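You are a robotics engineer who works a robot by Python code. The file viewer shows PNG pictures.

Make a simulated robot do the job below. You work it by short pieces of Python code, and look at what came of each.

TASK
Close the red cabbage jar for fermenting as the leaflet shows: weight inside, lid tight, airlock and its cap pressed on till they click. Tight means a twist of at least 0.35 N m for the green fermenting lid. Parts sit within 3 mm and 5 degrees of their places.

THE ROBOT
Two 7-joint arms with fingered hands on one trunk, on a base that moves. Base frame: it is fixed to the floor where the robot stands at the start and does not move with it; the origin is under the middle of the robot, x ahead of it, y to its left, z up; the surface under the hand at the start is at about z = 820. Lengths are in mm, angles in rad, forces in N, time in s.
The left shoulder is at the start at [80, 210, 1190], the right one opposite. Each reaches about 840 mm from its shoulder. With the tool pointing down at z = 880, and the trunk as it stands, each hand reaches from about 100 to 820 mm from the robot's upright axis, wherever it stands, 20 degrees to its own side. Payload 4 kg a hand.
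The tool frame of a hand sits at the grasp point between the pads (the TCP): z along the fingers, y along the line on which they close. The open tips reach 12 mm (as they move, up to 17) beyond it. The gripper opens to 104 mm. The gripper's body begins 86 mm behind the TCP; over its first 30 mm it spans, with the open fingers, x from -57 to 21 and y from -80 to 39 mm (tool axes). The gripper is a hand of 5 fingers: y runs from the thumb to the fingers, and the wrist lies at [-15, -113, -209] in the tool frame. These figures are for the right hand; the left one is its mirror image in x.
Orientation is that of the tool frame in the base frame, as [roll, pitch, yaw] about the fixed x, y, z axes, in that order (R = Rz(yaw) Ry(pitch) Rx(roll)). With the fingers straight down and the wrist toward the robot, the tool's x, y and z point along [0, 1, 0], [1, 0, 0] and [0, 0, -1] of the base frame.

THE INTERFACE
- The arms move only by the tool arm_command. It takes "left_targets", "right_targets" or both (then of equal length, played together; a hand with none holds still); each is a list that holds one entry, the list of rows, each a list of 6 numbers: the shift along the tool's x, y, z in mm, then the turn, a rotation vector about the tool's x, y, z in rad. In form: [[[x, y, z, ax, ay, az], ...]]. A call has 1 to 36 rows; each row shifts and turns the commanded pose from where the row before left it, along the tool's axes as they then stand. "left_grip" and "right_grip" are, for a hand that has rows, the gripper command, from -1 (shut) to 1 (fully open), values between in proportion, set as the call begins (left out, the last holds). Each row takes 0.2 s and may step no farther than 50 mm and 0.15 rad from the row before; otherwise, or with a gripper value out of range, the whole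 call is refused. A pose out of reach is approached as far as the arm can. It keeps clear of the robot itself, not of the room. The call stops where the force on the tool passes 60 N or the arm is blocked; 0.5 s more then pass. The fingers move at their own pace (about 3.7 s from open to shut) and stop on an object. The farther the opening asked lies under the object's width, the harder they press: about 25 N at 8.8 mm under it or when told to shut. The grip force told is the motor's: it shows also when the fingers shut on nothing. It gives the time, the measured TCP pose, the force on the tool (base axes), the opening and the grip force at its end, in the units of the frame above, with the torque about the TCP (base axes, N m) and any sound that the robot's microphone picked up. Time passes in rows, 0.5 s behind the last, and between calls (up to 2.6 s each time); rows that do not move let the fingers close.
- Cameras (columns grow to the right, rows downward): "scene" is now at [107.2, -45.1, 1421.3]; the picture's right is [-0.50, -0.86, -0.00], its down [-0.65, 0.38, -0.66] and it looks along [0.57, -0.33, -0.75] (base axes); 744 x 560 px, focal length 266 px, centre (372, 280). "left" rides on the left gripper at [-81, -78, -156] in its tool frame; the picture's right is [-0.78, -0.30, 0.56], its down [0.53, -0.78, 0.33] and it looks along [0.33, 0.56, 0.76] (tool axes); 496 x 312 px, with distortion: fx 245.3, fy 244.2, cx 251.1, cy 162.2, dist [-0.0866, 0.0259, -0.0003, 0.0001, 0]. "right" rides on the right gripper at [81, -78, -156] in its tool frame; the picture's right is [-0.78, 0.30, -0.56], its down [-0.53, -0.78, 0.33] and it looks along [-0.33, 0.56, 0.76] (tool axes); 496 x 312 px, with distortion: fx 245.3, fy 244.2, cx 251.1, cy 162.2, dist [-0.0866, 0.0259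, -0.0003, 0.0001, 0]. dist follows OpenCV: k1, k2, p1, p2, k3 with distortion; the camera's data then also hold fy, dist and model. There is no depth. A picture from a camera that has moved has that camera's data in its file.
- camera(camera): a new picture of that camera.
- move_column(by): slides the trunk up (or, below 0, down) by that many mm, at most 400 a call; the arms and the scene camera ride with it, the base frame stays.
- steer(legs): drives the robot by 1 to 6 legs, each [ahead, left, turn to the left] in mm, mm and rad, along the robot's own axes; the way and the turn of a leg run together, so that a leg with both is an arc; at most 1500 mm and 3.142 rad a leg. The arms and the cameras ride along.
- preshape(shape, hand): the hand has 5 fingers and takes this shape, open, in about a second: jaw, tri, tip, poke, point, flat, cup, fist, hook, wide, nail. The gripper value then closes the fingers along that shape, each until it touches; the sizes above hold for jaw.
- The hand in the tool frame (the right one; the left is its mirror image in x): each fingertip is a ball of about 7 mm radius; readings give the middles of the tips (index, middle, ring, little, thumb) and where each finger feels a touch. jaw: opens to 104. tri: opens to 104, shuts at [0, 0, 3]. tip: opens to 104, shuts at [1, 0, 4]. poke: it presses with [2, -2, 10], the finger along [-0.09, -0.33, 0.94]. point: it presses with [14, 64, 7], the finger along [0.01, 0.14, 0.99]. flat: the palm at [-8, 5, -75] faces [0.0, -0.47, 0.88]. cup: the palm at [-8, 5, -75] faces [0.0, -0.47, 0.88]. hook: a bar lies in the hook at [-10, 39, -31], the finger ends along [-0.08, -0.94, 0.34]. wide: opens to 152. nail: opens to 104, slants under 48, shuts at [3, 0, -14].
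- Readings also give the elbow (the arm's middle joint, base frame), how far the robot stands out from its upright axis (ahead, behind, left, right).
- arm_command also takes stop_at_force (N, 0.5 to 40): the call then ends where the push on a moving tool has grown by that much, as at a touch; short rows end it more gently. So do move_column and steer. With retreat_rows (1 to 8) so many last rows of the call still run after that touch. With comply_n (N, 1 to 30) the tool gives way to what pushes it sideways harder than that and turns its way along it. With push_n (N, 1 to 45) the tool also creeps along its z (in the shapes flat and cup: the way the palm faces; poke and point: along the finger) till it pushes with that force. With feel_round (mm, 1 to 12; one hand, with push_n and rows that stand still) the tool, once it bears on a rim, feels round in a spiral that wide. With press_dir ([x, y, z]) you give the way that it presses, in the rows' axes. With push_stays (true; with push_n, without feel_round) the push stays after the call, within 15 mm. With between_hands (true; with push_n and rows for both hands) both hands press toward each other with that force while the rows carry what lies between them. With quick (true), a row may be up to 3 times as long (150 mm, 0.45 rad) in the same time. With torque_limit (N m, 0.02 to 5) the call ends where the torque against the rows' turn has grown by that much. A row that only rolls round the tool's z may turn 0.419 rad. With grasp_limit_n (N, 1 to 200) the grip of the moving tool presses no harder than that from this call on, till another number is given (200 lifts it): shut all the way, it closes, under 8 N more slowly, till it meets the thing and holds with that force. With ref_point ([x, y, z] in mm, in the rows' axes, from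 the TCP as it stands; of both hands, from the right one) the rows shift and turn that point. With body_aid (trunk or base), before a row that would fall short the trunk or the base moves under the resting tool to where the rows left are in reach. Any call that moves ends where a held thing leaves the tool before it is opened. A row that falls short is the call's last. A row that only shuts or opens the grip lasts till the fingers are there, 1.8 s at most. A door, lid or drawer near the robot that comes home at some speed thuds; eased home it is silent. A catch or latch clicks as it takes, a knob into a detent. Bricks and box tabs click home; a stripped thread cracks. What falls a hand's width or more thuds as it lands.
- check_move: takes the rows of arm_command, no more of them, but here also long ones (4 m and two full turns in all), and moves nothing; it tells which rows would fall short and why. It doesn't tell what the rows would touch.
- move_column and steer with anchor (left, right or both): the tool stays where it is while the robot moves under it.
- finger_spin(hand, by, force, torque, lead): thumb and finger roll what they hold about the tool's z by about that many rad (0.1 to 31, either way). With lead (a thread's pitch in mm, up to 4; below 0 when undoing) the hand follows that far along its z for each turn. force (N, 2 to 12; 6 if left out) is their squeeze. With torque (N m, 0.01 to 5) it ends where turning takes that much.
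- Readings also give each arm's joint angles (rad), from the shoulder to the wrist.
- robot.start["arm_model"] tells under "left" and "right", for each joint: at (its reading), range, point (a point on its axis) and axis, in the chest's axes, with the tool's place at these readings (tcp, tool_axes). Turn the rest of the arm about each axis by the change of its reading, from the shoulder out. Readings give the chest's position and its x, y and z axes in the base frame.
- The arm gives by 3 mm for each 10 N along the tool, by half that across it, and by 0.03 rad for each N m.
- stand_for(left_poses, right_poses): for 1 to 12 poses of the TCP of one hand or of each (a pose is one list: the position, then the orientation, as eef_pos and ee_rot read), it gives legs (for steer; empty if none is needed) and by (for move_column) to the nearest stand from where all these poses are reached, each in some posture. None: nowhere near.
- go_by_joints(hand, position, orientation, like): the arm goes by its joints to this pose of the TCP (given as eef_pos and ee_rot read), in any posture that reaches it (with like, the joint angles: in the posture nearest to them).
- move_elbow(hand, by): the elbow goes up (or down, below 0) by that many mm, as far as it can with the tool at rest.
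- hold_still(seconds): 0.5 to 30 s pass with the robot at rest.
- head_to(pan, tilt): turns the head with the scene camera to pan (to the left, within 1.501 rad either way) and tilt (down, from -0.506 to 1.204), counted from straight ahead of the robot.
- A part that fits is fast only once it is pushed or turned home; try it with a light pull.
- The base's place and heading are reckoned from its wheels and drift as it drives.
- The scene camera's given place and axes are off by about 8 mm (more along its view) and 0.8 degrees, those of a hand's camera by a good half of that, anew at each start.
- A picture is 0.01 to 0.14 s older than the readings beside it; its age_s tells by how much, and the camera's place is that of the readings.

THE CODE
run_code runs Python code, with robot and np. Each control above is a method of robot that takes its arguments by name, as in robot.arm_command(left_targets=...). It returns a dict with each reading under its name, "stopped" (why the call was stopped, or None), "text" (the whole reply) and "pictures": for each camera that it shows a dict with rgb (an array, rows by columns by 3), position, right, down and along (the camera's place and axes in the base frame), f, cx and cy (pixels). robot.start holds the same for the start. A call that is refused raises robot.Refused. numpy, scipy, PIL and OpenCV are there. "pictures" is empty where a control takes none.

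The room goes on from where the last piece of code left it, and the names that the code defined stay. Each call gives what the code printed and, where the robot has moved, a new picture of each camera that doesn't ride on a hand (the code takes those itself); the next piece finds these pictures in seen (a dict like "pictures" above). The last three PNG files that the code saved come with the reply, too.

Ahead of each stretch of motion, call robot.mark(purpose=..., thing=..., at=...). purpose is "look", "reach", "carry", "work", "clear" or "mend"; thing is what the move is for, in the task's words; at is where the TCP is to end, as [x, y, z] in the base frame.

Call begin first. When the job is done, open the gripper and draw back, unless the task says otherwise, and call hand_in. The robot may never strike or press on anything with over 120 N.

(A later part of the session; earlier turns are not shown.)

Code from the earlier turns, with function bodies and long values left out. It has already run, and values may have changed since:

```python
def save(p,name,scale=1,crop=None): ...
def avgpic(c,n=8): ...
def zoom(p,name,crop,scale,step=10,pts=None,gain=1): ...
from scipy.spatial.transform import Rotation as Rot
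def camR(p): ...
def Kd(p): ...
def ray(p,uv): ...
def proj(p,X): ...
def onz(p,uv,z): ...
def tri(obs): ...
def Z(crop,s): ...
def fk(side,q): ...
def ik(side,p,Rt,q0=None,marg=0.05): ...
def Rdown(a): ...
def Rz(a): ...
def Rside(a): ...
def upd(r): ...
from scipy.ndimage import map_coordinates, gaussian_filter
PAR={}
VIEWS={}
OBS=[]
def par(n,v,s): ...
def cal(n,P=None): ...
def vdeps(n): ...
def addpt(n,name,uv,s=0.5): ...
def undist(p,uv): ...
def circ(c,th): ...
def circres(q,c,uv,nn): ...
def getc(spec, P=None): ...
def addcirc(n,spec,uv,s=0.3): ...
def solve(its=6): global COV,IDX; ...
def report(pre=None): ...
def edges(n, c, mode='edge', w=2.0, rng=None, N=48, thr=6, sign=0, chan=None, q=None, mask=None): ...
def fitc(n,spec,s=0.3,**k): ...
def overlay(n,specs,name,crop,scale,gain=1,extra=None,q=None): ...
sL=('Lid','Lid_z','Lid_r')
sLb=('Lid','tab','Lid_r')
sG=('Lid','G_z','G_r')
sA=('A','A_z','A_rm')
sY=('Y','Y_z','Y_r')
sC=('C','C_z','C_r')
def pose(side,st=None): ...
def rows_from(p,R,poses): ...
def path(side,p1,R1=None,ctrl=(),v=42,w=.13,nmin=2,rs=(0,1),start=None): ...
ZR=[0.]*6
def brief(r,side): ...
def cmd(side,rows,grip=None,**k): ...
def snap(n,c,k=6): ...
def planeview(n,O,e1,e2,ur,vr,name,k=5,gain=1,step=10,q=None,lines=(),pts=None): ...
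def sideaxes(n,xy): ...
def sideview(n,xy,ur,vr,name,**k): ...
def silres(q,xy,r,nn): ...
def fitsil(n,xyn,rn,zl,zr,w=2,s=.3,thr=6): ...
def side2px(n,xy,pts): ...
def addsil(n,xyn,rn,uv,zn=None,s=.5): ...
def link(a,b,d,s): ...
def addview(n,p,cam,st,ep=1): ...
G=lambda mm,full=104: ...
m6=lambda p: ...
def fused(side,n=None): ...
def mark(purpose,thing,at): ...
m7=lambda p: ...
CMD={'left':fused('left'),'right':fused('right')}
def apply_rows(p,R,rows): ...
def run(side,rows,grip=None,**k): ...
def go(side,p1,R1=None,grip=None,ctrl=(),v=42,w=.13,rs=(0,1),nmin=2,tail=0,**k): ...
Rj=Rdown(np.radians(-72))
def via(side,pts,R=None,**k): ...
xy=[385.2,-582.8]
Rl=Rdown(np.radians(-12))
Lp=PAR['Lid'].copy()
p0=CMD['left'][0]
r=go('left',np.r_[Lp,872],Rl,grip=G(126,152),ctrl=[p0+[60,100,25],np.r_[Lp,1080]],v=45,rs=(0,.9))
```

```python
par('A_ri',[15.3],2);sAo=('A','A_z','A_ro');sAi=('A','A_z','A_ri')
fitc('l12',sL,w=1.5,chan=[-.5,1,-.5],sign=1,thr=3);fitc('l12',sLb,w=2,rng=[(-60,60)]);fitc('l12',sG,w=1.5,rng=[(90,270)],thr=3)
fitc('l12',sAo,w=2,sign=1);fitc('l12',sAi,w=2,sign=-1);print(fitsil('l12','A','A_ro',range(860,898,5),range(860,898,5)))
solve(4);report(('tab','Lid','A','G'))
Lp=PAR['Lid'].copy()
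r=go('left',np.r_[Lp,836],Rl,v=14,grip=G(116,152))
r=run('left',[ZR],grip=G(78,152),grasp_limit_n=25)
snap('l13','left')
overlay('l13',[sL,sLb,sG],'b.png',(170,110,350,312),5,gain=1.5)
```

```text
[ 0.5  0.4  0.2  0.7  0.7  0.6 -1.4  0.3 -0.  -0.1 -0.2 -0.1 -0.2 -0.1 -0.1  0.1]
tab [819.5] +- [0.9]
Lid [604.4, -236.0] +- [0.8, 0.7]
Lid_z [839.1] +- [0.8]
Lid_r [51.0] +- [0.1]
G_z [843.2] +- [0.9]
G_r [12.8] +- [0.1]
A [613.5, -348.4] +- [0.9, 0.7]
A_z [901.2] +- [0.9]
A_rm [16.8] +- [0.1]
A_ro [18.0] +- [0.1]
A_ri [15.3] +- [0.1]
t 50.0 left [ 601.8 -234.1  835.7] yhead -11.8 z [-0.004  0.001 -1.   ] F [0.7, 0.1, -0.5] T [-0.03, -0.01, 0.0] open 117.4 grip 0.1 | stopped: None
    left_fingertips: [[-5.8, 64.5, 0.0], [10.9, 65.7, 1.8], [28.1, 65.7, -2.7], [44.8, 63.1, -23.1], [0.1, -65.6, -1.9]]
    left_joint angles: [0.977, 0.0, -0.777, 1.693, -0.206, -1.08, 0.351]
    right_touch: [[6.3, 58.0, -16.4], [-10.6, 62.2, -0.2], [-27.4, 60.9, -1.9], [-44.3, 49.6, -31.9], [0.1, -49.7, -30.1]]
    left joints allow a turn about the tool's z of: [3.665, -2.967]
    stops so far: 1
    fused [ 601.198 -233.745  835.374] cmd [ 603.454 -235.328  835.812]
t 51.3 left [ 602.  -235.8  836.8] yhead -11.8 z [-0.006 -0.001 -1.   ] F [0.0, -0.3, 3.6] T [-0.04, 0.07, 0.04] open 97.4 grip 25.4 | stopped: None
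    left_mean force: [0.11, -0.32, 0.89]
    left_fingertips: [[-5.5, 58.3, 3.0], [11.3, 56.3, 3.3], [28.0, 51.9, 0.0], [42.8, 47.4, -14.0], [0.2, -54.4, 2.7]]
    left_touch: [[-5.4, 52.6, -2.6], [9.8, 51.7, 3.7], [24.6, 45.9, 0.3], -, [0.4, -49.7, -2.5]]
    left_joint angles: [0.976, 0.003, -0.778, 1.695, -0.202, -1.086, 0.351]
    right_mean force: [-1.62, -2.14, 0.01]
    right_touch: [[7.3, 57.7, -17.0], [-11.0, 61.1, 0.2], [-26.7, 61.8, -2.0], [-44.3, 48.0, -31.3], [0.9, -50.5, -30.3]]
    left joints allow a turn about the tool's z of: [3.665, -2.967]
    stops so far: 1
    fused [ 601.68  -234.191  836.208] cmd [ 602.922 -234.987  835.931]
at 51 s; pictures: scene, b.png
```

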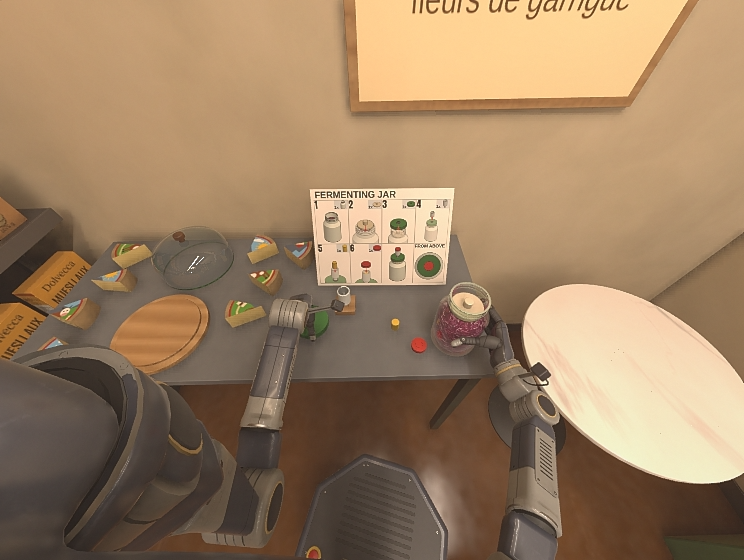

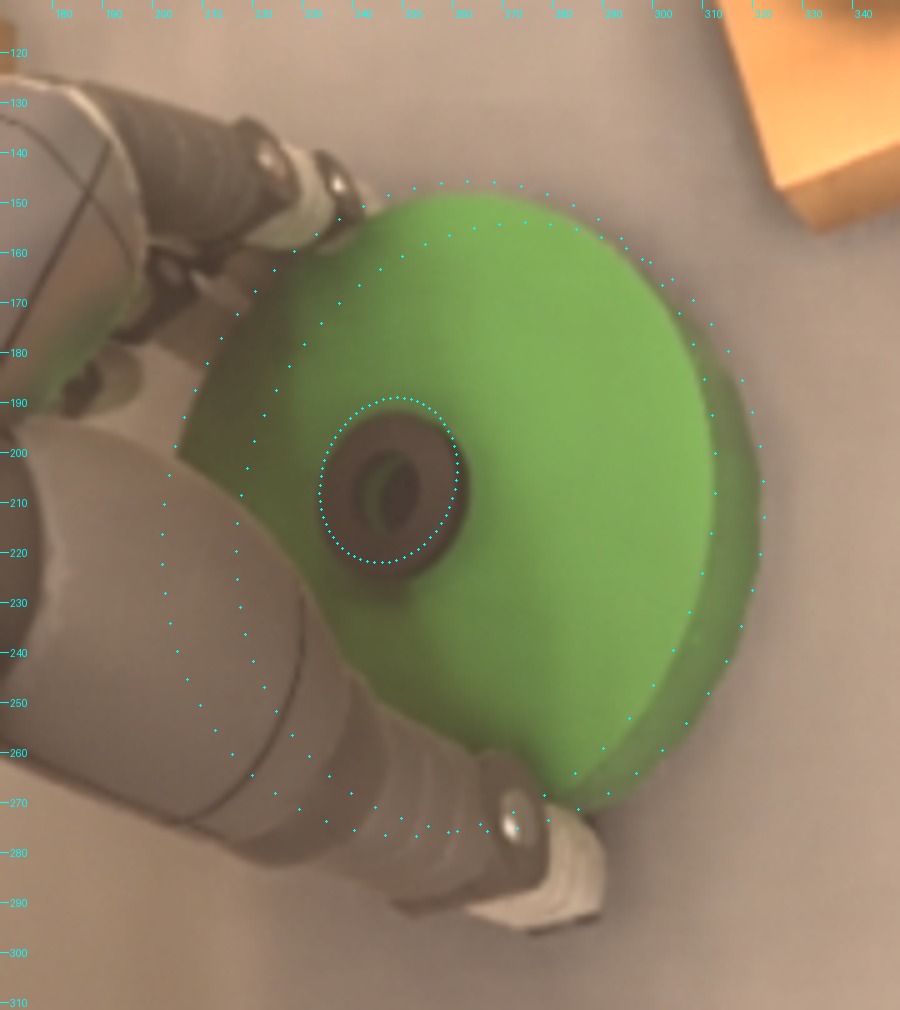

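```python
J=PAR['J2'].copy();p0=CMD['left'][0];Rs=Rdown(np.radians(22))
mark('carry','green fermenting lid',np.r_[J,1018])
r=go('left',np.r_[J,1038],Rs,ctrl=[p0+[0,0,240],np.r_[J,1125]+[15,25,0]],v=42,rs=(.15,.95))
print(r['left_elbow'],r['right_finger_force'],r['right_ft_force'],r['right_eef_pos'])
snap('l14','left');snap('r14','right');snap('s14','scene')
p,R=fused('left')
overlay('l14',[np.r_[p[:2],p[2]+3,51],np.r_[J,947,61.3]],'b.png',(170,110,380,312),5,gain=1.2)
sideview('r14',J,(-80,80),(940,1080),'a.png',k=6)
```

```text
t 56.1 left [ 386.3 -584.  1037.1] yhead 22.0 z [ 0.001 -0.001 -1.   ] F [-0.1, 0.4, -0.8] T [0.04, 0.01, 0.0] open 95.2 grip 24.8 | stopped: None
    left_fingertips: [[-5.7, 57.2, 2.9], [11.0, 54.9, 3.8], [26.6, 49.7, 1.0], [41.8, 48.9, -14.6], [0.4, -55.6, 2.4]]
    left_touch: [[-5.2, 50.4, -1.9], [9.7, 50.0, 4.2], [25.3, 44.9, -0.3], -, [1.4, -49.5, -1.8]]
    left_joint angles: [-1.011, 1.206, 0.597, 0.686, -1.23, -1.836, 1.571]
    right_touch: [[6.3, 56.8, -16.9], [-11.6, 60.9, -0.7], [-26.9, 61.5, -2.6], [-43.7, 49.0, -31.2], [0.1, -51.0, -31.1]]
    left joints allow a turn about the tool's z of: [3.491, -0.349]
    stops so far: 1
    fused [ 386.852 -583.244 1036.856] cmd [ 385.712 -583.742 1037.657]
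[202.2, -327.1, 1164.8] 5.0 [-0.7, -0.4, -0.7] [380.2, -587.2, 931.8]
r14 right [-0.002 -1.     0.   ] fwd [ 1.    -0.002  0.   ] D 187.5 cam [ 197.754 -583.549 1011.104]
at 56 s; pictures: scene, b.png, a.png
```

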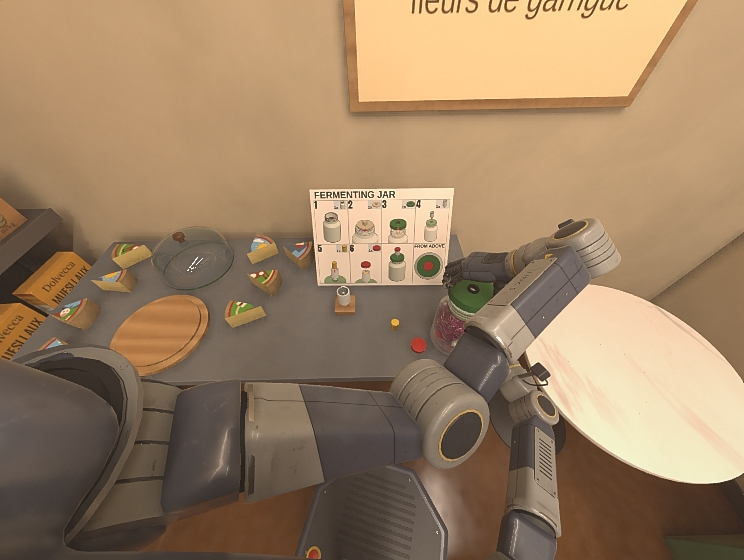

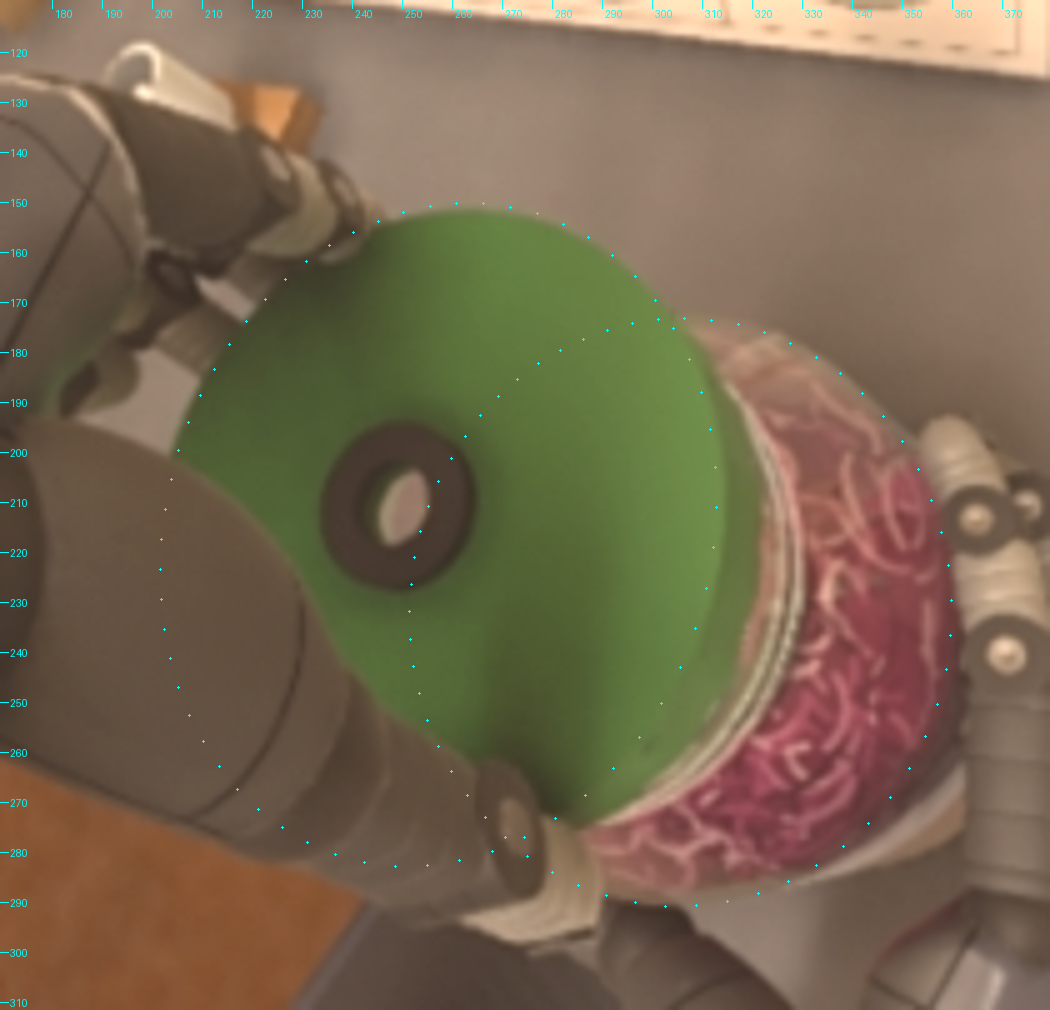

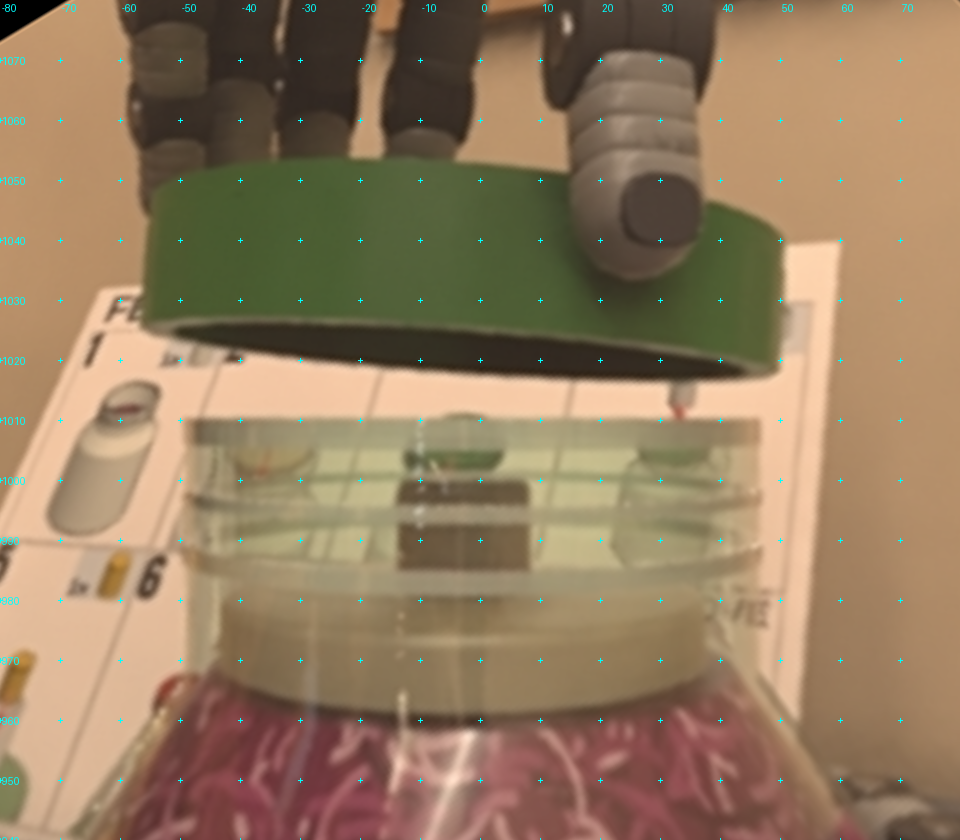

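```python
def objR(o): return Rot.from_rotvec([o[3],o[4],0]).as_matrix()
def inobj(q,o):
    Q=objR(o).T;q=dict(q);q.update(position=Q@(q['position']-o[:3]),right=Q@q['right'],down=Q@q['down'],along=Q@q['along']);return q
def val(x,P): return P[x][0] if isinstance(x,str) else x
def addt(n,on,dz,r,uv,s=.3):
    uv=np.array(uv,float);nn=undist(VIEWS[n]['p'],uv);w=s*max(1,np.sqrt(len(uv)/10));tag=(n,on,dz,r)
    OBS[:]=[o for o in OBS if o['tag']!=tag]
    OBS.append(dict(tag=tag,uv=uv,w=w,deps=vdeps(n)+[on]+[x for x in(dz,r) if isinstance(x,str)],f=lambda P:circres(inobj(cal(n,P),P[on]),np.array([0,0,val(dz,P),val(r,P)]),uv,nn)/w))
def fitt(n,on,dz,r,s=.3,**k):
    uv=edges(n,np.array([0,0,val(dz,PAR),val(r,PAR)]),q=inobj(cal(n),PAR[on]),**k)
    if len(uv)>=4: addt(n,on,dz,r,uv,s)
    return len(uv)
def addtsil(n,on,r,uv,s=.4):
    uv=np.array(uv);nn=undist(VIEWS[n]['p'],uv);tag=(n,on,'sil',r);OBS[:]=[o for o in OBS if o['tag']!=tag];w=s*max(1,np.sqrt(len(uv)/8))
    OBS.append(dict(tag=tag,uv=uv,w=w,deps=vdeps(n)+[on]+[x for x in(r,) if isinstance(x,str)],f=lambda P:silres(inobj(cal(n,P),P[on]),[0,0],val(r,P),nn)/w))
def fittsil(n,on,rn,zl,zr,w=2,s=.3,thr=6):
    q=inobj(cal(n),PAR[on]);r=val(rn,PAR);f=np.r_[-q['position'][:2],0];D=np.linalg.norm(f);f/=D;e1=np.cross(f,[0,0,1.]);img=q['rgb'].astype(float);out=[]
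    for sg,zs in((-1,zl),(1,zr)):
        for z in zs:
            X=np.r_[0,0,z]+sg*e1*r*np.sqrt(1-r*r/D/D)-f*r*r/D;p0=proj(q,X)[0];t0=proj(q,X+[0,0,1])[0]-p0;t0/=np.linalg.norm(t0);n0=np.array([t0[1],-t0[0]])
            if not(w+1<p0[0]<img.shape[1]-w-2 and w+1<p0[1]<img.shape[0]-w-2): continue
            ss=np.arange(-w,w+.01,.1)
            sm=lambda ss:np.mean([np.array([map_coordinates(img[...,k],[p0[1]+ss*n0[1]+e*t0[1],p0[0]+ss*n0[0]+e*t0[0]],order=1) for k in range(3)]).T for e in(-1,-.5,0,.5,1)],0)
            g=gaussian_filter(np.linalg.norm(sm(ss-.6)-sm(ss+.6),axis=1),3,mode='nearest');i=np.argmax(g)
            if 0<i<len(ss)-1 and g[i]>thr: out.append(p0+ss[i]*n0)
    if len(out)>1: addtsil(n,on,rn,out,s)
    return len(out)
def tpts(on,cs):
    o=PAR[on];th=np.linspace(0,2*np.pi,60,endpoint=False)
    return np.vstack([circ([0,0,val(dz,PAR),val(r,PAR)],th)@objR(o).T+o[:3] for dz,r in cs])
def bad(pre,t=.35): print([(o['tag'],round(o['rms'],2)) for o in OBS if o['rms']>t and str(o['tag'][0])[1:]==pre])
def show(on):
    print(on,PAR[on][:3].round(1),'tilt deg',np.degrees(PAR[on][3:]).round(2),'+-',np.sqrt(np.diag(COV))[IDX[on]].round(3))
p,R=fused('left','l14')
par('L14',[p[0],p[1],p[2]+3.5,np.radians(3.7),0],[5,5,5,.1,.1]);par('L_h',[-19.5],.5);par('J3',J,2)
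addsil('r14','J3','J_ro',side2px('r14',J,[(-49.2,1010.3),(46.9,1010.3)]),'J_zt')
addsil('r11','J3','J_ro',side2px('r11',J,[(-49.1,1010.2),(46.8,1010.2)]),'J_zt')
fitc('l11',('J3','J_zt','J_ri'),sign=-1,w=2,rng=[(-110,-70),(55,110)],thr=15);fitc('l11',('J3','J_zt','J_ro'),sign=1,w=2,rng=[(-130,-70),(55,120),(170,190)],thr=10)
gr=[-.5,1,-.5]
for it in range(3):
    w=4 if it==0 else 2
    fittsil('r14','L14','Lid_r',[-17,-15],range(-16,-2,3),w=w)
    fitt('r14','L14','L_h','Lid_r',w=w,sign=-1,rng=[(100,260)],thr=20);fitt('r14','L14',0,'Lid_r',w=w,chan=gr,sign=0,rng=[(-55,5),(40,60)],thr=4)
    fitt('l14','L14',0,'Lid_r',w=w,chan=gr,sign=1,rng=[(55,180)],thr=3);fitt('l14','L14','L_h','Lid_r',w=w,chan=gr,sign=1,rng=[(-60,35)],thr=3)
    fitt('l14','L14',4,'G_r',w=w,chan=gr,sign=-1,rng=[(90,270)],thr=3);fitt('l14','L14',0,'G_r',w=w,chan=gr,sign=-1,rng=[(-80,80)],thr=3)
    solve(3)
show('L14');report(('J3','J_zt','L_h','Lid_r','cam'));bad('14');print(p)
overlay('r14',[],'a.png',(60,50,230,230),6,extra=tpts('L14',[(0,'Lid_r'),('L_h','Lid_r')]))
overlay('l14',[],'b.png',(170,110,380,312),5,extra=tpts('L14',[(0,'Lid_r'),('L_h','Lid_r'),(4,'G_r'),(4,6.5)]))
```

```text
L14 [ 386.1 -582.7 1038.6] tilt deg [4.02 1.67] +- [0.608 0.511 0.693 0.002 0.003]
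cam_scene [0.3256, 0.6969, 6.5356, -0.0003, -0.0133, -0.0044] +- [1.803, 1.516, 0.99, 0.002, 0.002, 0.001]
cam_left [1.0631, -3.3613, -2.9247, 0.0036, -0.0028, 0.0033] +- [0.612, 0.592, 0.691, 0.001, 0.001, 0.001]
cam_right [3.8811, 4.289, -6.3304, 0.0007, -0.004, -0.0028] +- [0.713, 0.611, 0.674, 0.001, 0.001, 0.001]
Lid_r [51.1] +- [0.1]
J_zt [1008.9] +- [0.7]
L_h [-19.0] +- [0.2]
J3 [385.6, -583.5] +- [0.7, 0.5]
[(('r14', 'L14', 'sil', 'Lid_r'), 0.62)]
[ 386.856 -583.244 1036.856]
at 56 s; pictures: a.png, b.png
```

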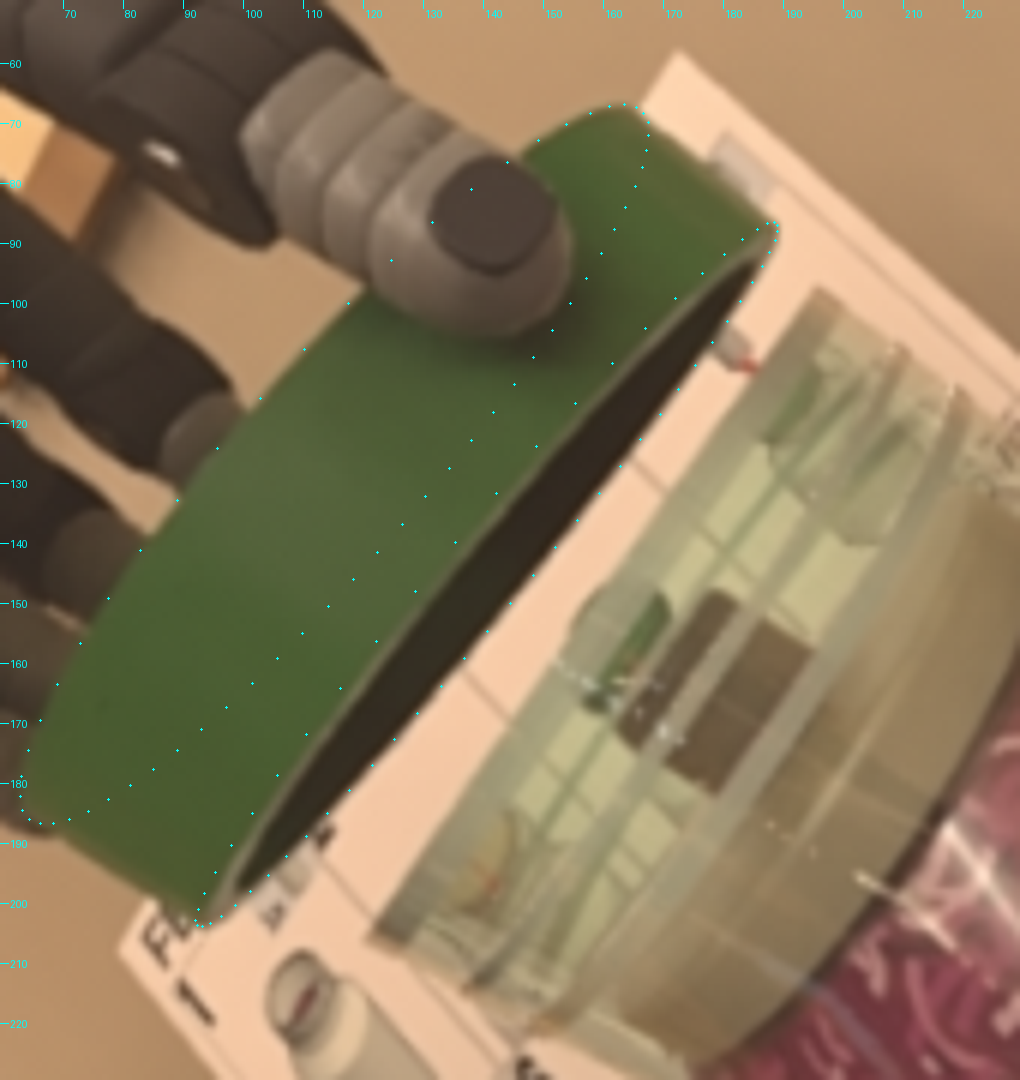

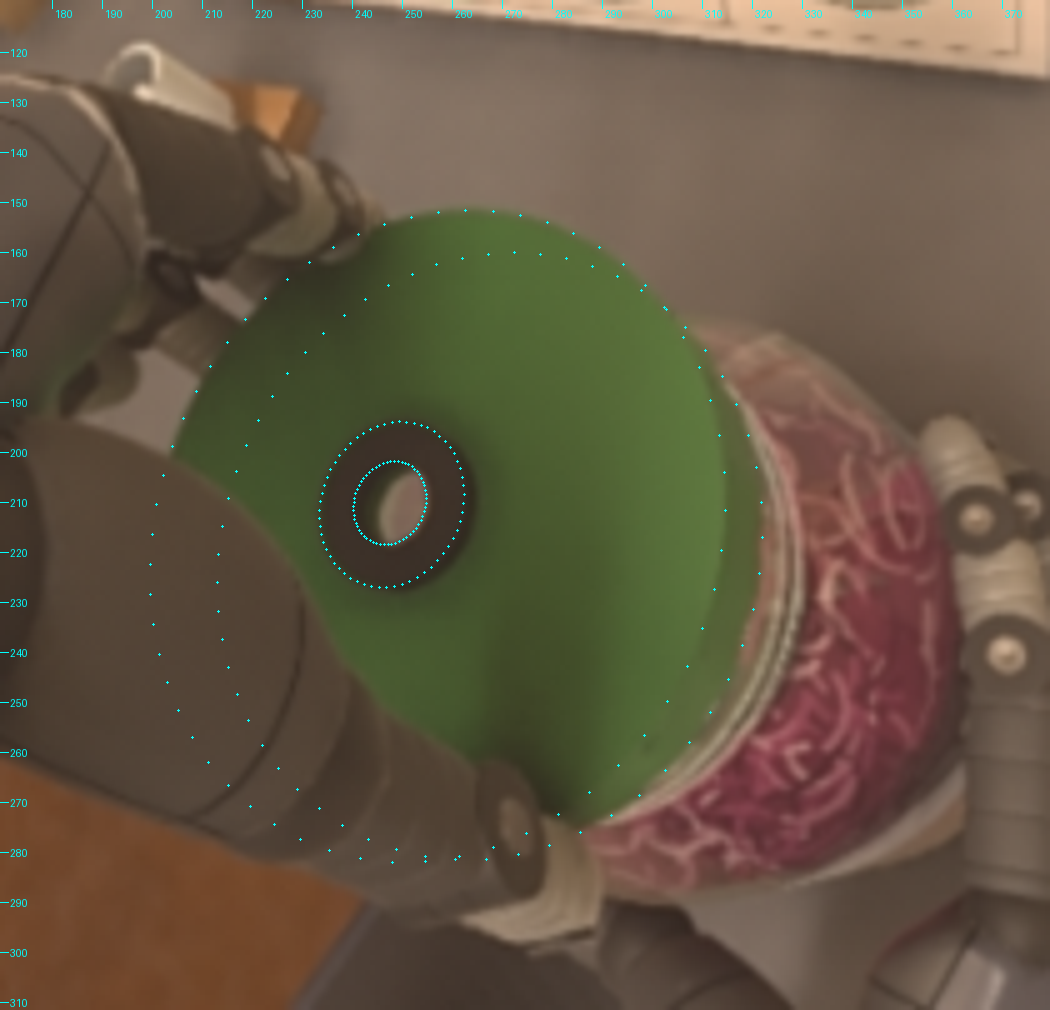

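```python
def aim(side,n,on,target,Rextra=np.eye(3)):
    p,R=fused(side,n);o=PAR[on];Q=Rextra@objR(o).T
    return np.array(target)+Q@(p-o[:3]),Q@R
J=PAR['J3'].copy()
pt,Rt=aim('left','l14','L14',np.r_[J,1030.5]);print(pt)
r=go('left',pt,Rt,v=6,w=.04)
snap('l15','left');snap('r15','right')
def fitlid(k,z,rr=[(-55,5),(40,60)],lr=[(55,180)],far=True,sil=([-17,-15],range(-16,-2,3))):
    on='L'+k;par(on,[*J,z,0,0],[5,5,5,.1,.1])
    for it in range(3):
        w=4 if it==0 else 2
        fittsil('r'+k,on,'Lid_r',*sil,w=w)
        fitt('r'+k,on,0,'Lid_r',w=w,chan=gr,sign=0,rng=rr,thr=4)
        fitt('l'+k,on,0,'Lid_r',w=w,chan=gr,sign=1,rng=lr,thr=3);fitt('l'+k,on,'L_h','Lid_r',w=w,chan=gr,sign=1,rng=[(-60,35)],thr=3)
        fitt('l'+k,on,4,'G_r',w=w,chan=gr,sign=-1,rng=[(90,270)],thr=3);fitt('l'+k,on,0,'G_r',w=w,chan=gr,sign=-1,rng=[(-80,80)],thr=3)
        solve(3)
    show(on);bad(k)
fitlid('15',1030.5)
sideview('r15',J,(-80,80),(960,1060),'a.png',k=7)
```

```text
[ 386.421 -584.201 1028.796]
t 56.8 left [ 386.4 -583.4 1030.5] yhead 21.9 z [ 0.029 -0.069 -0.997] F [0.3, 0.0, 0.0] T [0.01, 0.01, 0.03] open 95.8 grip 25.4 | stopped: None
    left_fingertips: [[-5.7, 57.2, 2.9], [11.0, 54.9, 3.8], [27.9, 50.0, 1.4], [41.8, 48.9, -14.6], [-0.7, -55.3, 2.6]]
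    left_touch: [[-4.4, 51.1, -1.6], [9.1, 49.9, 4.1], [24.8, 44.5, 1.7], -, [1.2, -50.1, -2.5]]
    left_joint angles: [-1.045, 1.138, 0.592, 0.789, -1.22, -1.792, 1.588]
    right_touch: [[7.2, 57.2, -17.2], [-11.4, 60.4, -1.0], [-27.4, 60.6, -1.8], [-43.3, 49.3, -31.3], [-0.2, -50.2, -30.7]]
    left joints allow a turn about the tool's z of: [3.665, -0.524]
    stops so far: 1
    fused [ 386.351 -583.097 1029.124] cmd [ 386.4   -583.87  1028.894]
L15 [ 385.7 -582.6 1030.4] tilt deg [-0.04 -0.15] +- [0.631 0.577 0.776 0.002 0.004]
[(('l15', 'L15', 'L_h', 'Lid_r'), 0.5)]
r15 right [ 0.004 -1.     0.   ] fwd [1.    0.004 0.   ] D 187.0 cam [ 198.586 -584.258 1010.077]
at 57 s; pictures: scene, a.png
```

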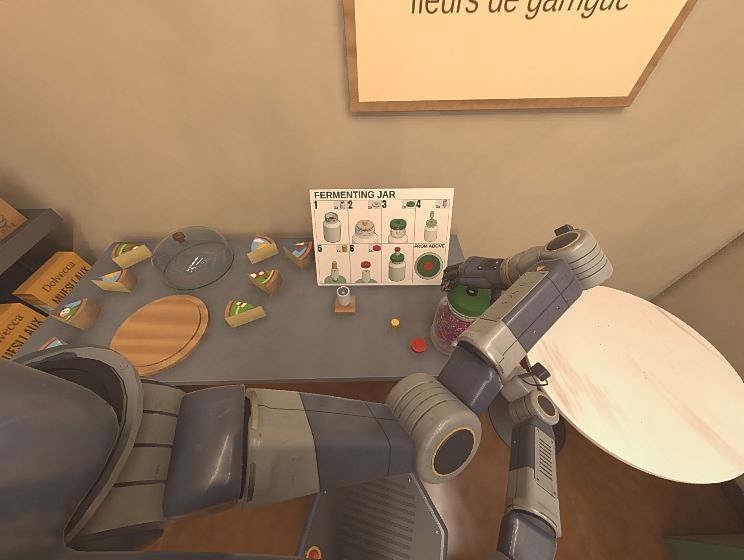

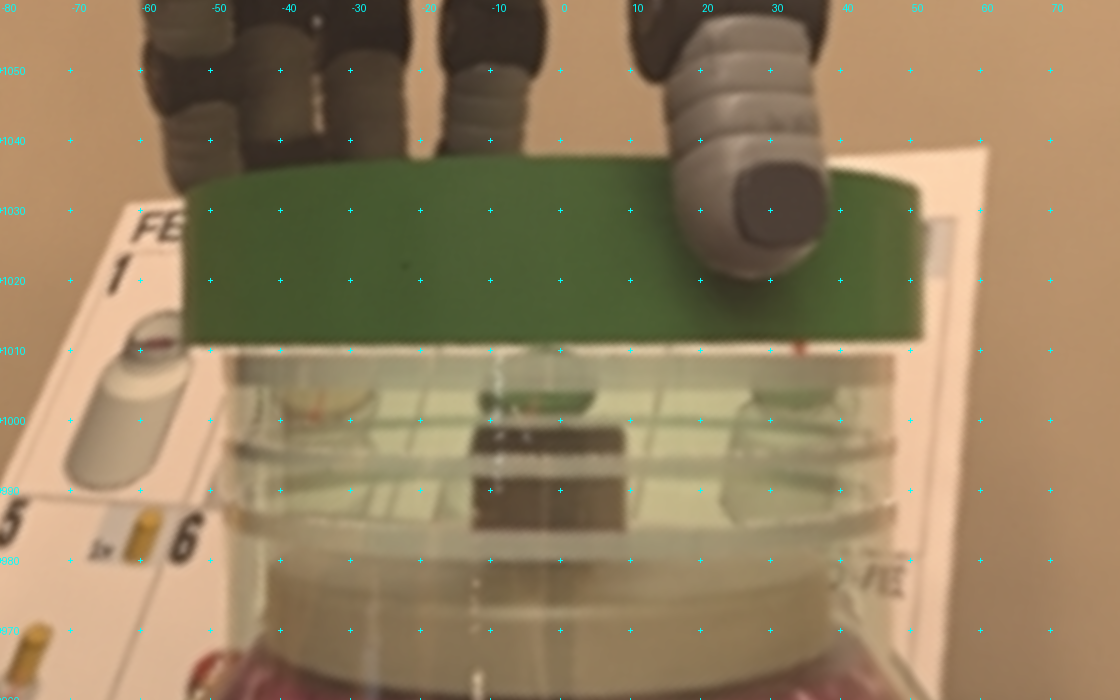

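```python
p0=CMD['left'][0];xy=p0[:2]+[-.1,-.6]
Rt2=Rot.from_euler('x',.25,degrees=True).as_matrix()@CMD['left'][1]
r=via('left',[[*xy,z] for z in np.arange(1027.5,1006,-2)],Rt2,stop_at_force=6)
print(r['right_finger_force'],r['right_ft_force'],r['right_eef_pos'])
snap('l16','left');snap('r16','right')
fitlid('16',fused('left')[0][2]+1.5)
sideview('r16',J,(-80,80),(960,1060),'a.png',k=7)
```

```text
t 58.8 left [ 386.3 -585.2 1019.1] yhead 22.2 z [ 0.023 -0.071 -0.997] F [0.6, 2.8, 1.3] T [-0.14, 0.22, -0.09] open 95.9 grip 25.4 | stopped: stopped in row 7 (left hand): the force on the tool changed by as much as was asked; the commanded pose now lies on the row's line, as far along as the tool got
    left_fingertips: [[-6.0, 56.3, 4.6], [11.0, 54.9, 3.8], [27.9, 50.0, 1.4], [41.8, 48.9, -14.6], [1.1, -55.5, 3.1]]
    left_touch: [[-4.8, 51.7, -2.2], [10.7, 50.7, 4.2], [26.5, 44.7, 0.8], -, [0.4, -49.9, -2.4]]
    left_joint angles: [-1.04, 1.134, 0.595, 0.764, -1.208, -1.777, 1.614]
    right_touch: [[5.4, 62.4, -2.2], [-11.2, 61.5, 0.1], [-26.3, 60.7, -2.8], [-44.1, 48.9, -31.0], [-0.4, -50.4, -30.3]]
    left joints allow a turn about the tool's z of: [3.665, -0.524]
    stops so far: 1
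    stopped in row 7 (left hand): the force on the tool changed by as much as was asked; the commanded pose now lies on the row's line, as far along as the tool got
    fused [ 386.067 -584.976 1019.454] cmd [ 386.067 -584.976 1019.454]
5.0 [-0.4, -2.5, -0.9] [380.9, -586.4, 931.6]
L16 [ 385.4 -583.8 1020.1] tilt deg [0.05 0.46] +- [0.621 0.573 0.77  0.002 0.004]
[]
r16 right [ 0.006 -1.     0.   ] fwd [1.    0.006 0.   ] D 186.4 cam [ 199.161 -584.568 1008.994]
at 59 s; pictures: scene, a.png
```

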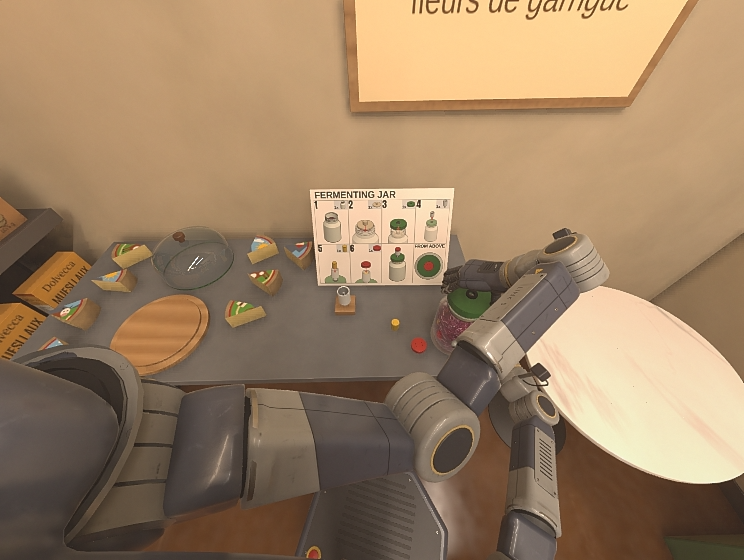

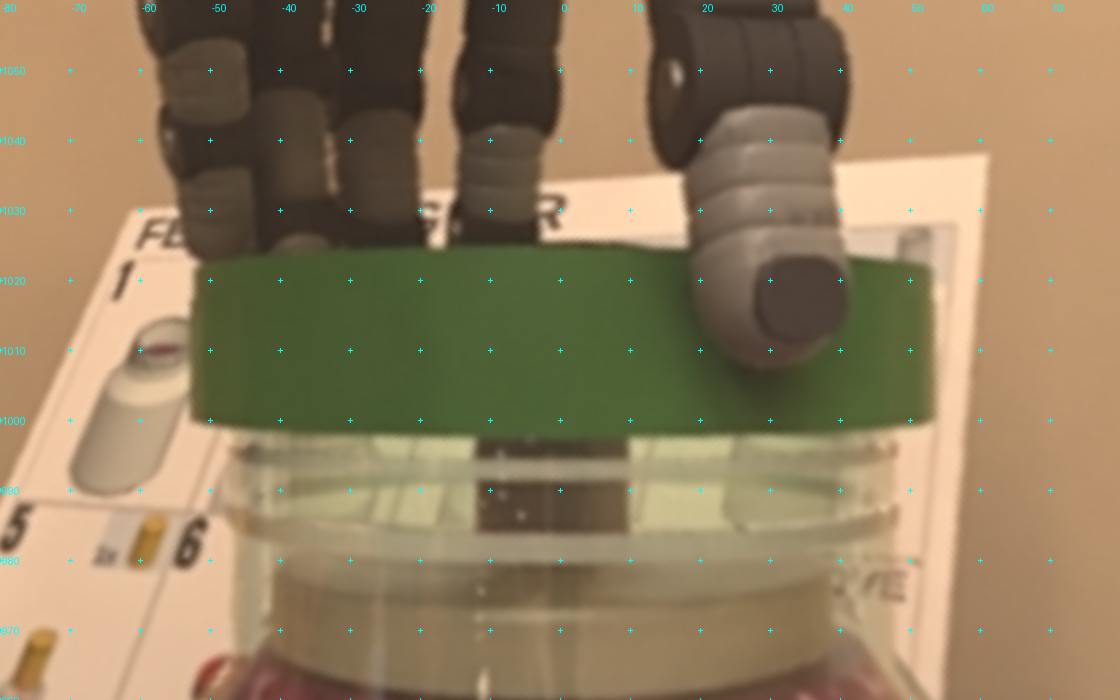

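```python
def turnrows(side,angs,centre,dz_per_rad=0.,shift=(0,0,0)):
    p0,R0=CMD[side];c=np.r_[centre[:2],0];ps=[]
    for a in np.cumsum(angs):
        Q=Rz(-a);ps.append((c+np.array(shift)+Q@(p0-c)+[0,0,dz_per_rad*a],Q@R0))
    return rows_from(p0,R0,ps)
angs=[.05,.1]+[.14]*22+[.09,.04]
rows=turnrows('left',angs,PAR['L16'],shift=(.1,.5,0))
c=robot.check_move(left_targets=[rows])['text'];print(sum(angs),c)
if c.startswith('every'):
    mark('work','green fermenting lid',np.r_[J,1015])
    pd=CMD['left'][1].T@[0,0,-1]
    r=run('left',rows,push_n=6,press_dir=[float(x) for x in pd],torque_limit=0.6)
    print(r['right_finger_force'],r['right_ft_force'],r['right_torque'],r['right_eef_pos'])
    snap('l17','left');snap('r17','right')
    sideview('r17',J,(-80,80),(920,1060),'a.png',k=6);sideview('r16',J,(-80,80),(920,1060),'b.png',k=6)
    overlay('l17',[np.r_[J,fused('left')[0][2]+1,51]],'c.png',(170,110,380,312),4)
```

```text
3.3600000000000003 every row is in reach
left fingertips at the last pose, as now bent (base frame): [[329.0, -586.0, 1014.0], [333.0, -603.0, 1013.0], [341.0, -619.0, 1015.0], [344.0, -634.0, 1030.0], [441.0, -575.0, 1016.0]]
t 64.5 left [ 387.7 -581.4 1017.3] yhead -170.5 z [ 0.     0.086 -0.996] F [1.0, 8.4, 4.2] T [0.01, -0.06, 0.05] open 97.3 grip 25.0 | stopped: None
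    left_fingertips: [[-6.0, 57.3, 3.1], [9.5, 54.0, 3.7], [27.1, 49.0, -0.5], [41.8, 48.9, -14.6], [-2.5, -56.0, 2.4]]
    left_touch: [[-5.8, 51.8, -2.0], [8.6, 50.4, 3.4], -, -, [-1.8, -50.0, -1.3]]
    left_joint angles: [-0.459, 1.36, 0.319, 0.222, 0.283, -1.81, -1.766]
    right_touch: [[6.1, 55.1, 1.9], [-11.1, 55.4, 3.8], [-26.9, 53.5, 1.7], [-42.6, 42.0, -27.6], [2.3, -65.7, -6.4]]
    left joints allow a turn about the tool's z of: [0.0, -3.491]
    stops so far: 1
    fused [ 386.753 -580.884 1017.054] cmd [ 386.753 -580.884 1017.054]
18.4 [0.0, -5.9, 0.8] [-0.2, 0.05, -0.12] [379.1, -589.8, 931.4]
r17 right [ 0.008 -1.     0.   ] fwd [1.    0.008 0.   ] D 187.1 cam [ 198.543 -585.003 1009.826]
r16 right [ 0.006 -1.     0.   ] fwd [1.    0.006 0.   ] D 186.4 cam [ 199.161 -584.568 1008.994]
at 64 s; pictures: scene, a.png, b.png, c.png
```

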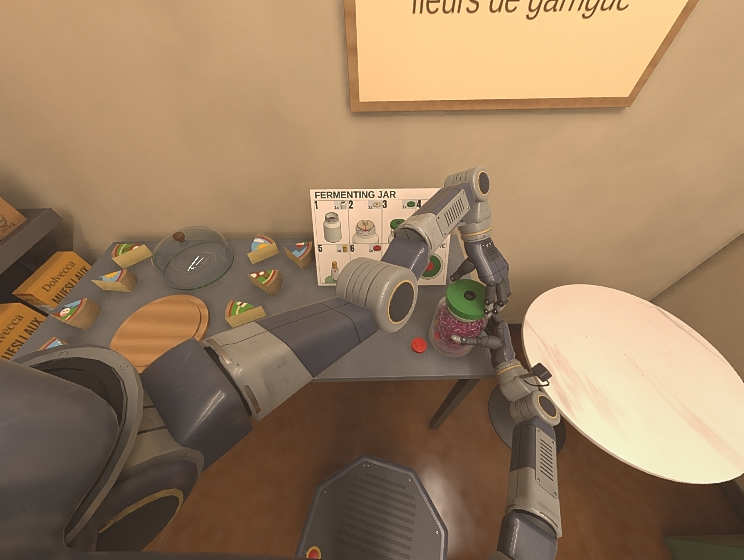

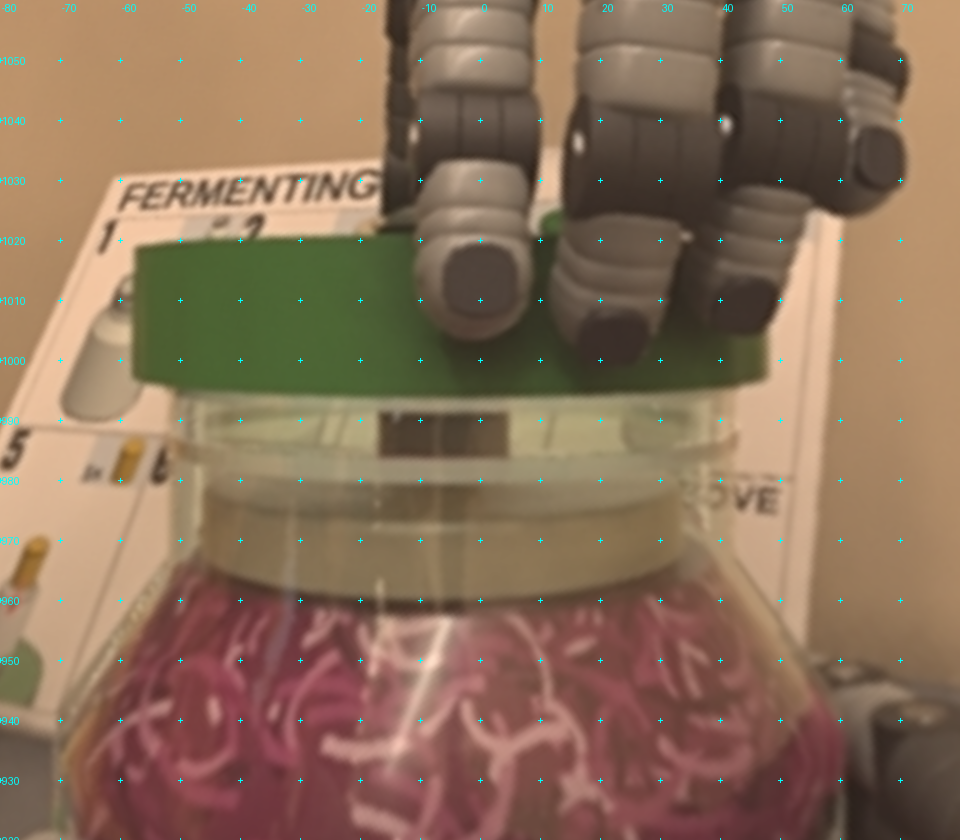

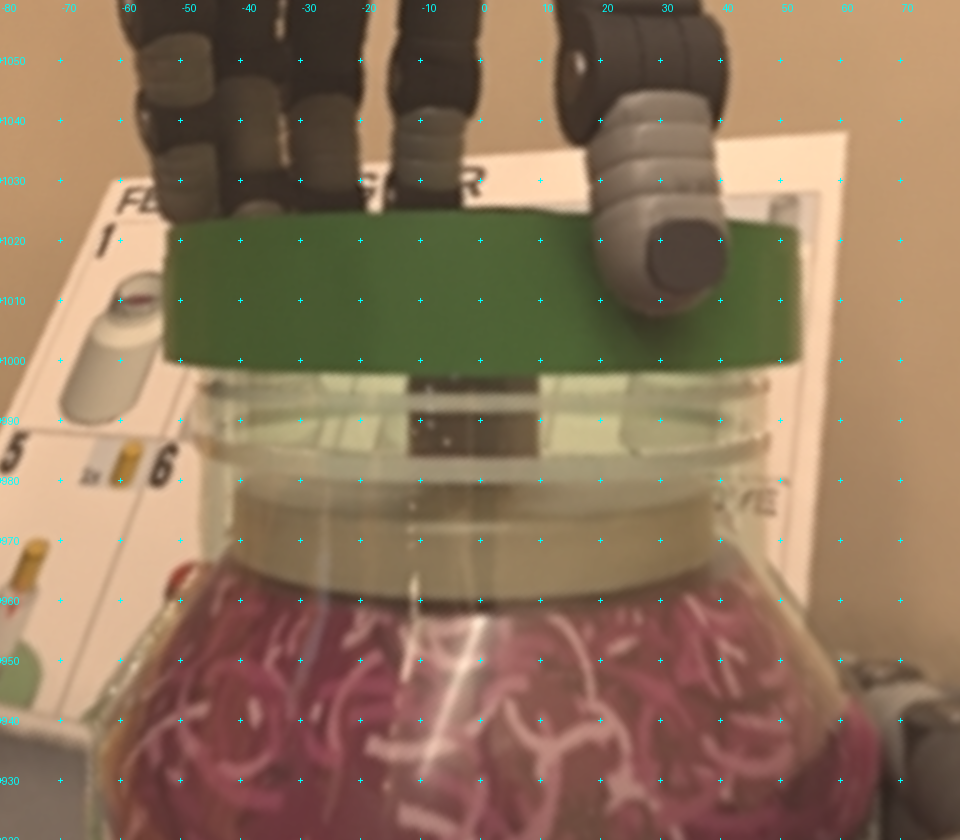

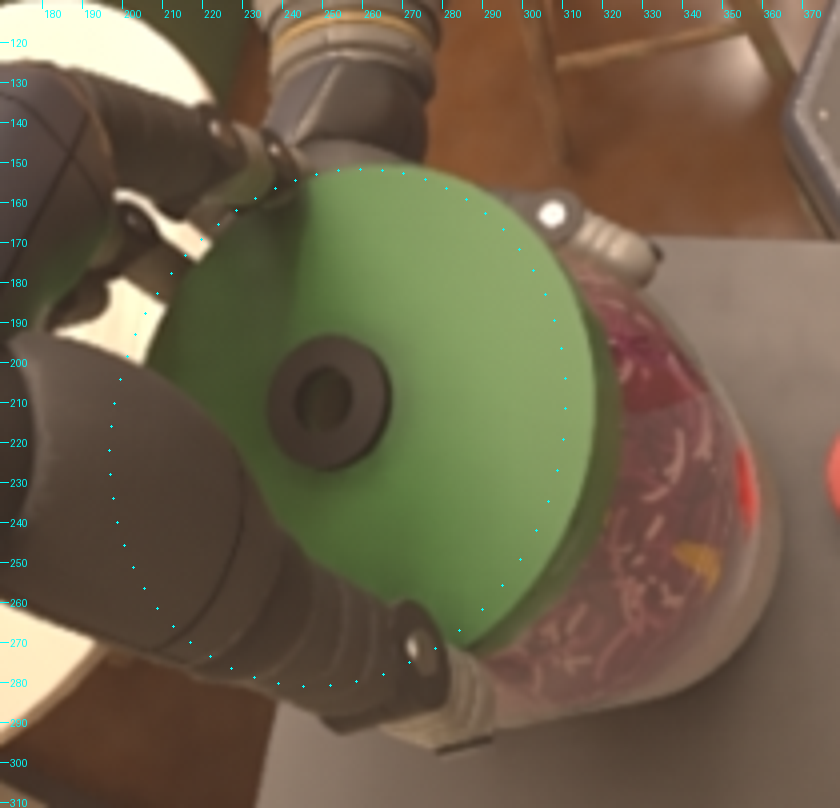

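```python
J=np.array([386.,-578.7])
fitlid('17',1016.8,rr=[(-55,-15)],sil=([-17,-14,-11,-8,-5],[-18]))
J=PAR['L17'][:2].copy()
mark('reach','green fermenting lid',np.r_[J,1013.5])
r=run('left',[ZR],grip=G(120,152));print(r['right_finger_force'],r['right_ft_force'],r['right_torque'],r['right_eef_pos'])
snap('l18','left');snap('r18','right')
fitlid('18',1016.8,rr=[(-55,-15)],sil=([-17,-14,-11,-8,-5],[-18]))
sideview('r18',J,(-80,80),(920,1060),'a.png',k=6)
overlay('l18',[],'b.png',(170,110,380,312),4,extra=tpts('L18',[(0,'Lid_r'),('L_h','Lid_r'),(4,'G_r'),(4,6.5)]))
```

```text
L17 [ 386.1 -578.9 1017.7] tilt deg [ 0.52 -0.17] +- [0.513 0.485 0.788 0.006 0.006]
[]
t 66.6 left [ 386.1 -582.9 1016.3] yhead -170.5 z [-0.     0.088 -0.996] F [0.5, 0.0, 0.4] T [0.01, 0.01, -0.02] open 115.5 grip 0.0 | stopped: None
    left_mean force: [-0.13, 1.67, 0.41]
    left_fingertips: [[-6.3, 62.9, 0.6], [10.9, 66.7, -1.0], [27.6, 67.7, -4.7], [43.4, 61.9, -22.1], [0.0, -67.3, -2.6]]
    left_joint angles: [-0.461, 1.36, 0.319, 0.223, 0.283, -1.812, -1.765]
    right_mean force: [-0.67, -3.27, 0.22]
    right_touch: [[7.9, 51.3, -12.6], [-10.7, 55.6, 4.9], [-27.2, 54.5, 1.5], [-43.0, 48.1, -16.9], [0.8, -66.0, -4.7]]
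    left joints allow a turn about the tool's z of: [0.0, -3.491]
    stops so far: 1
    fused [ 385.84  -582.49  1016.828] cmd [ 386.479 -581.366 1016.986]
17.6 [-1.5, -2.9, -0.1] [-0.04, 0.02, -0.17] [380.2, -587.9, 932.1]
L18 [ 386.2 -578.1 1018. ] tilt deg [0.96 0.04] +- [0.513 0.484 0.773 0.006 0.005]
[]
r18 right [ 0.035 -0.999  0.   ] fwd [0.999 0.035 0.   ] D 187.2 cam [ 199.002 -585.416 1010.132]
at 67 s; pictures: scene, a.png, b.png
```

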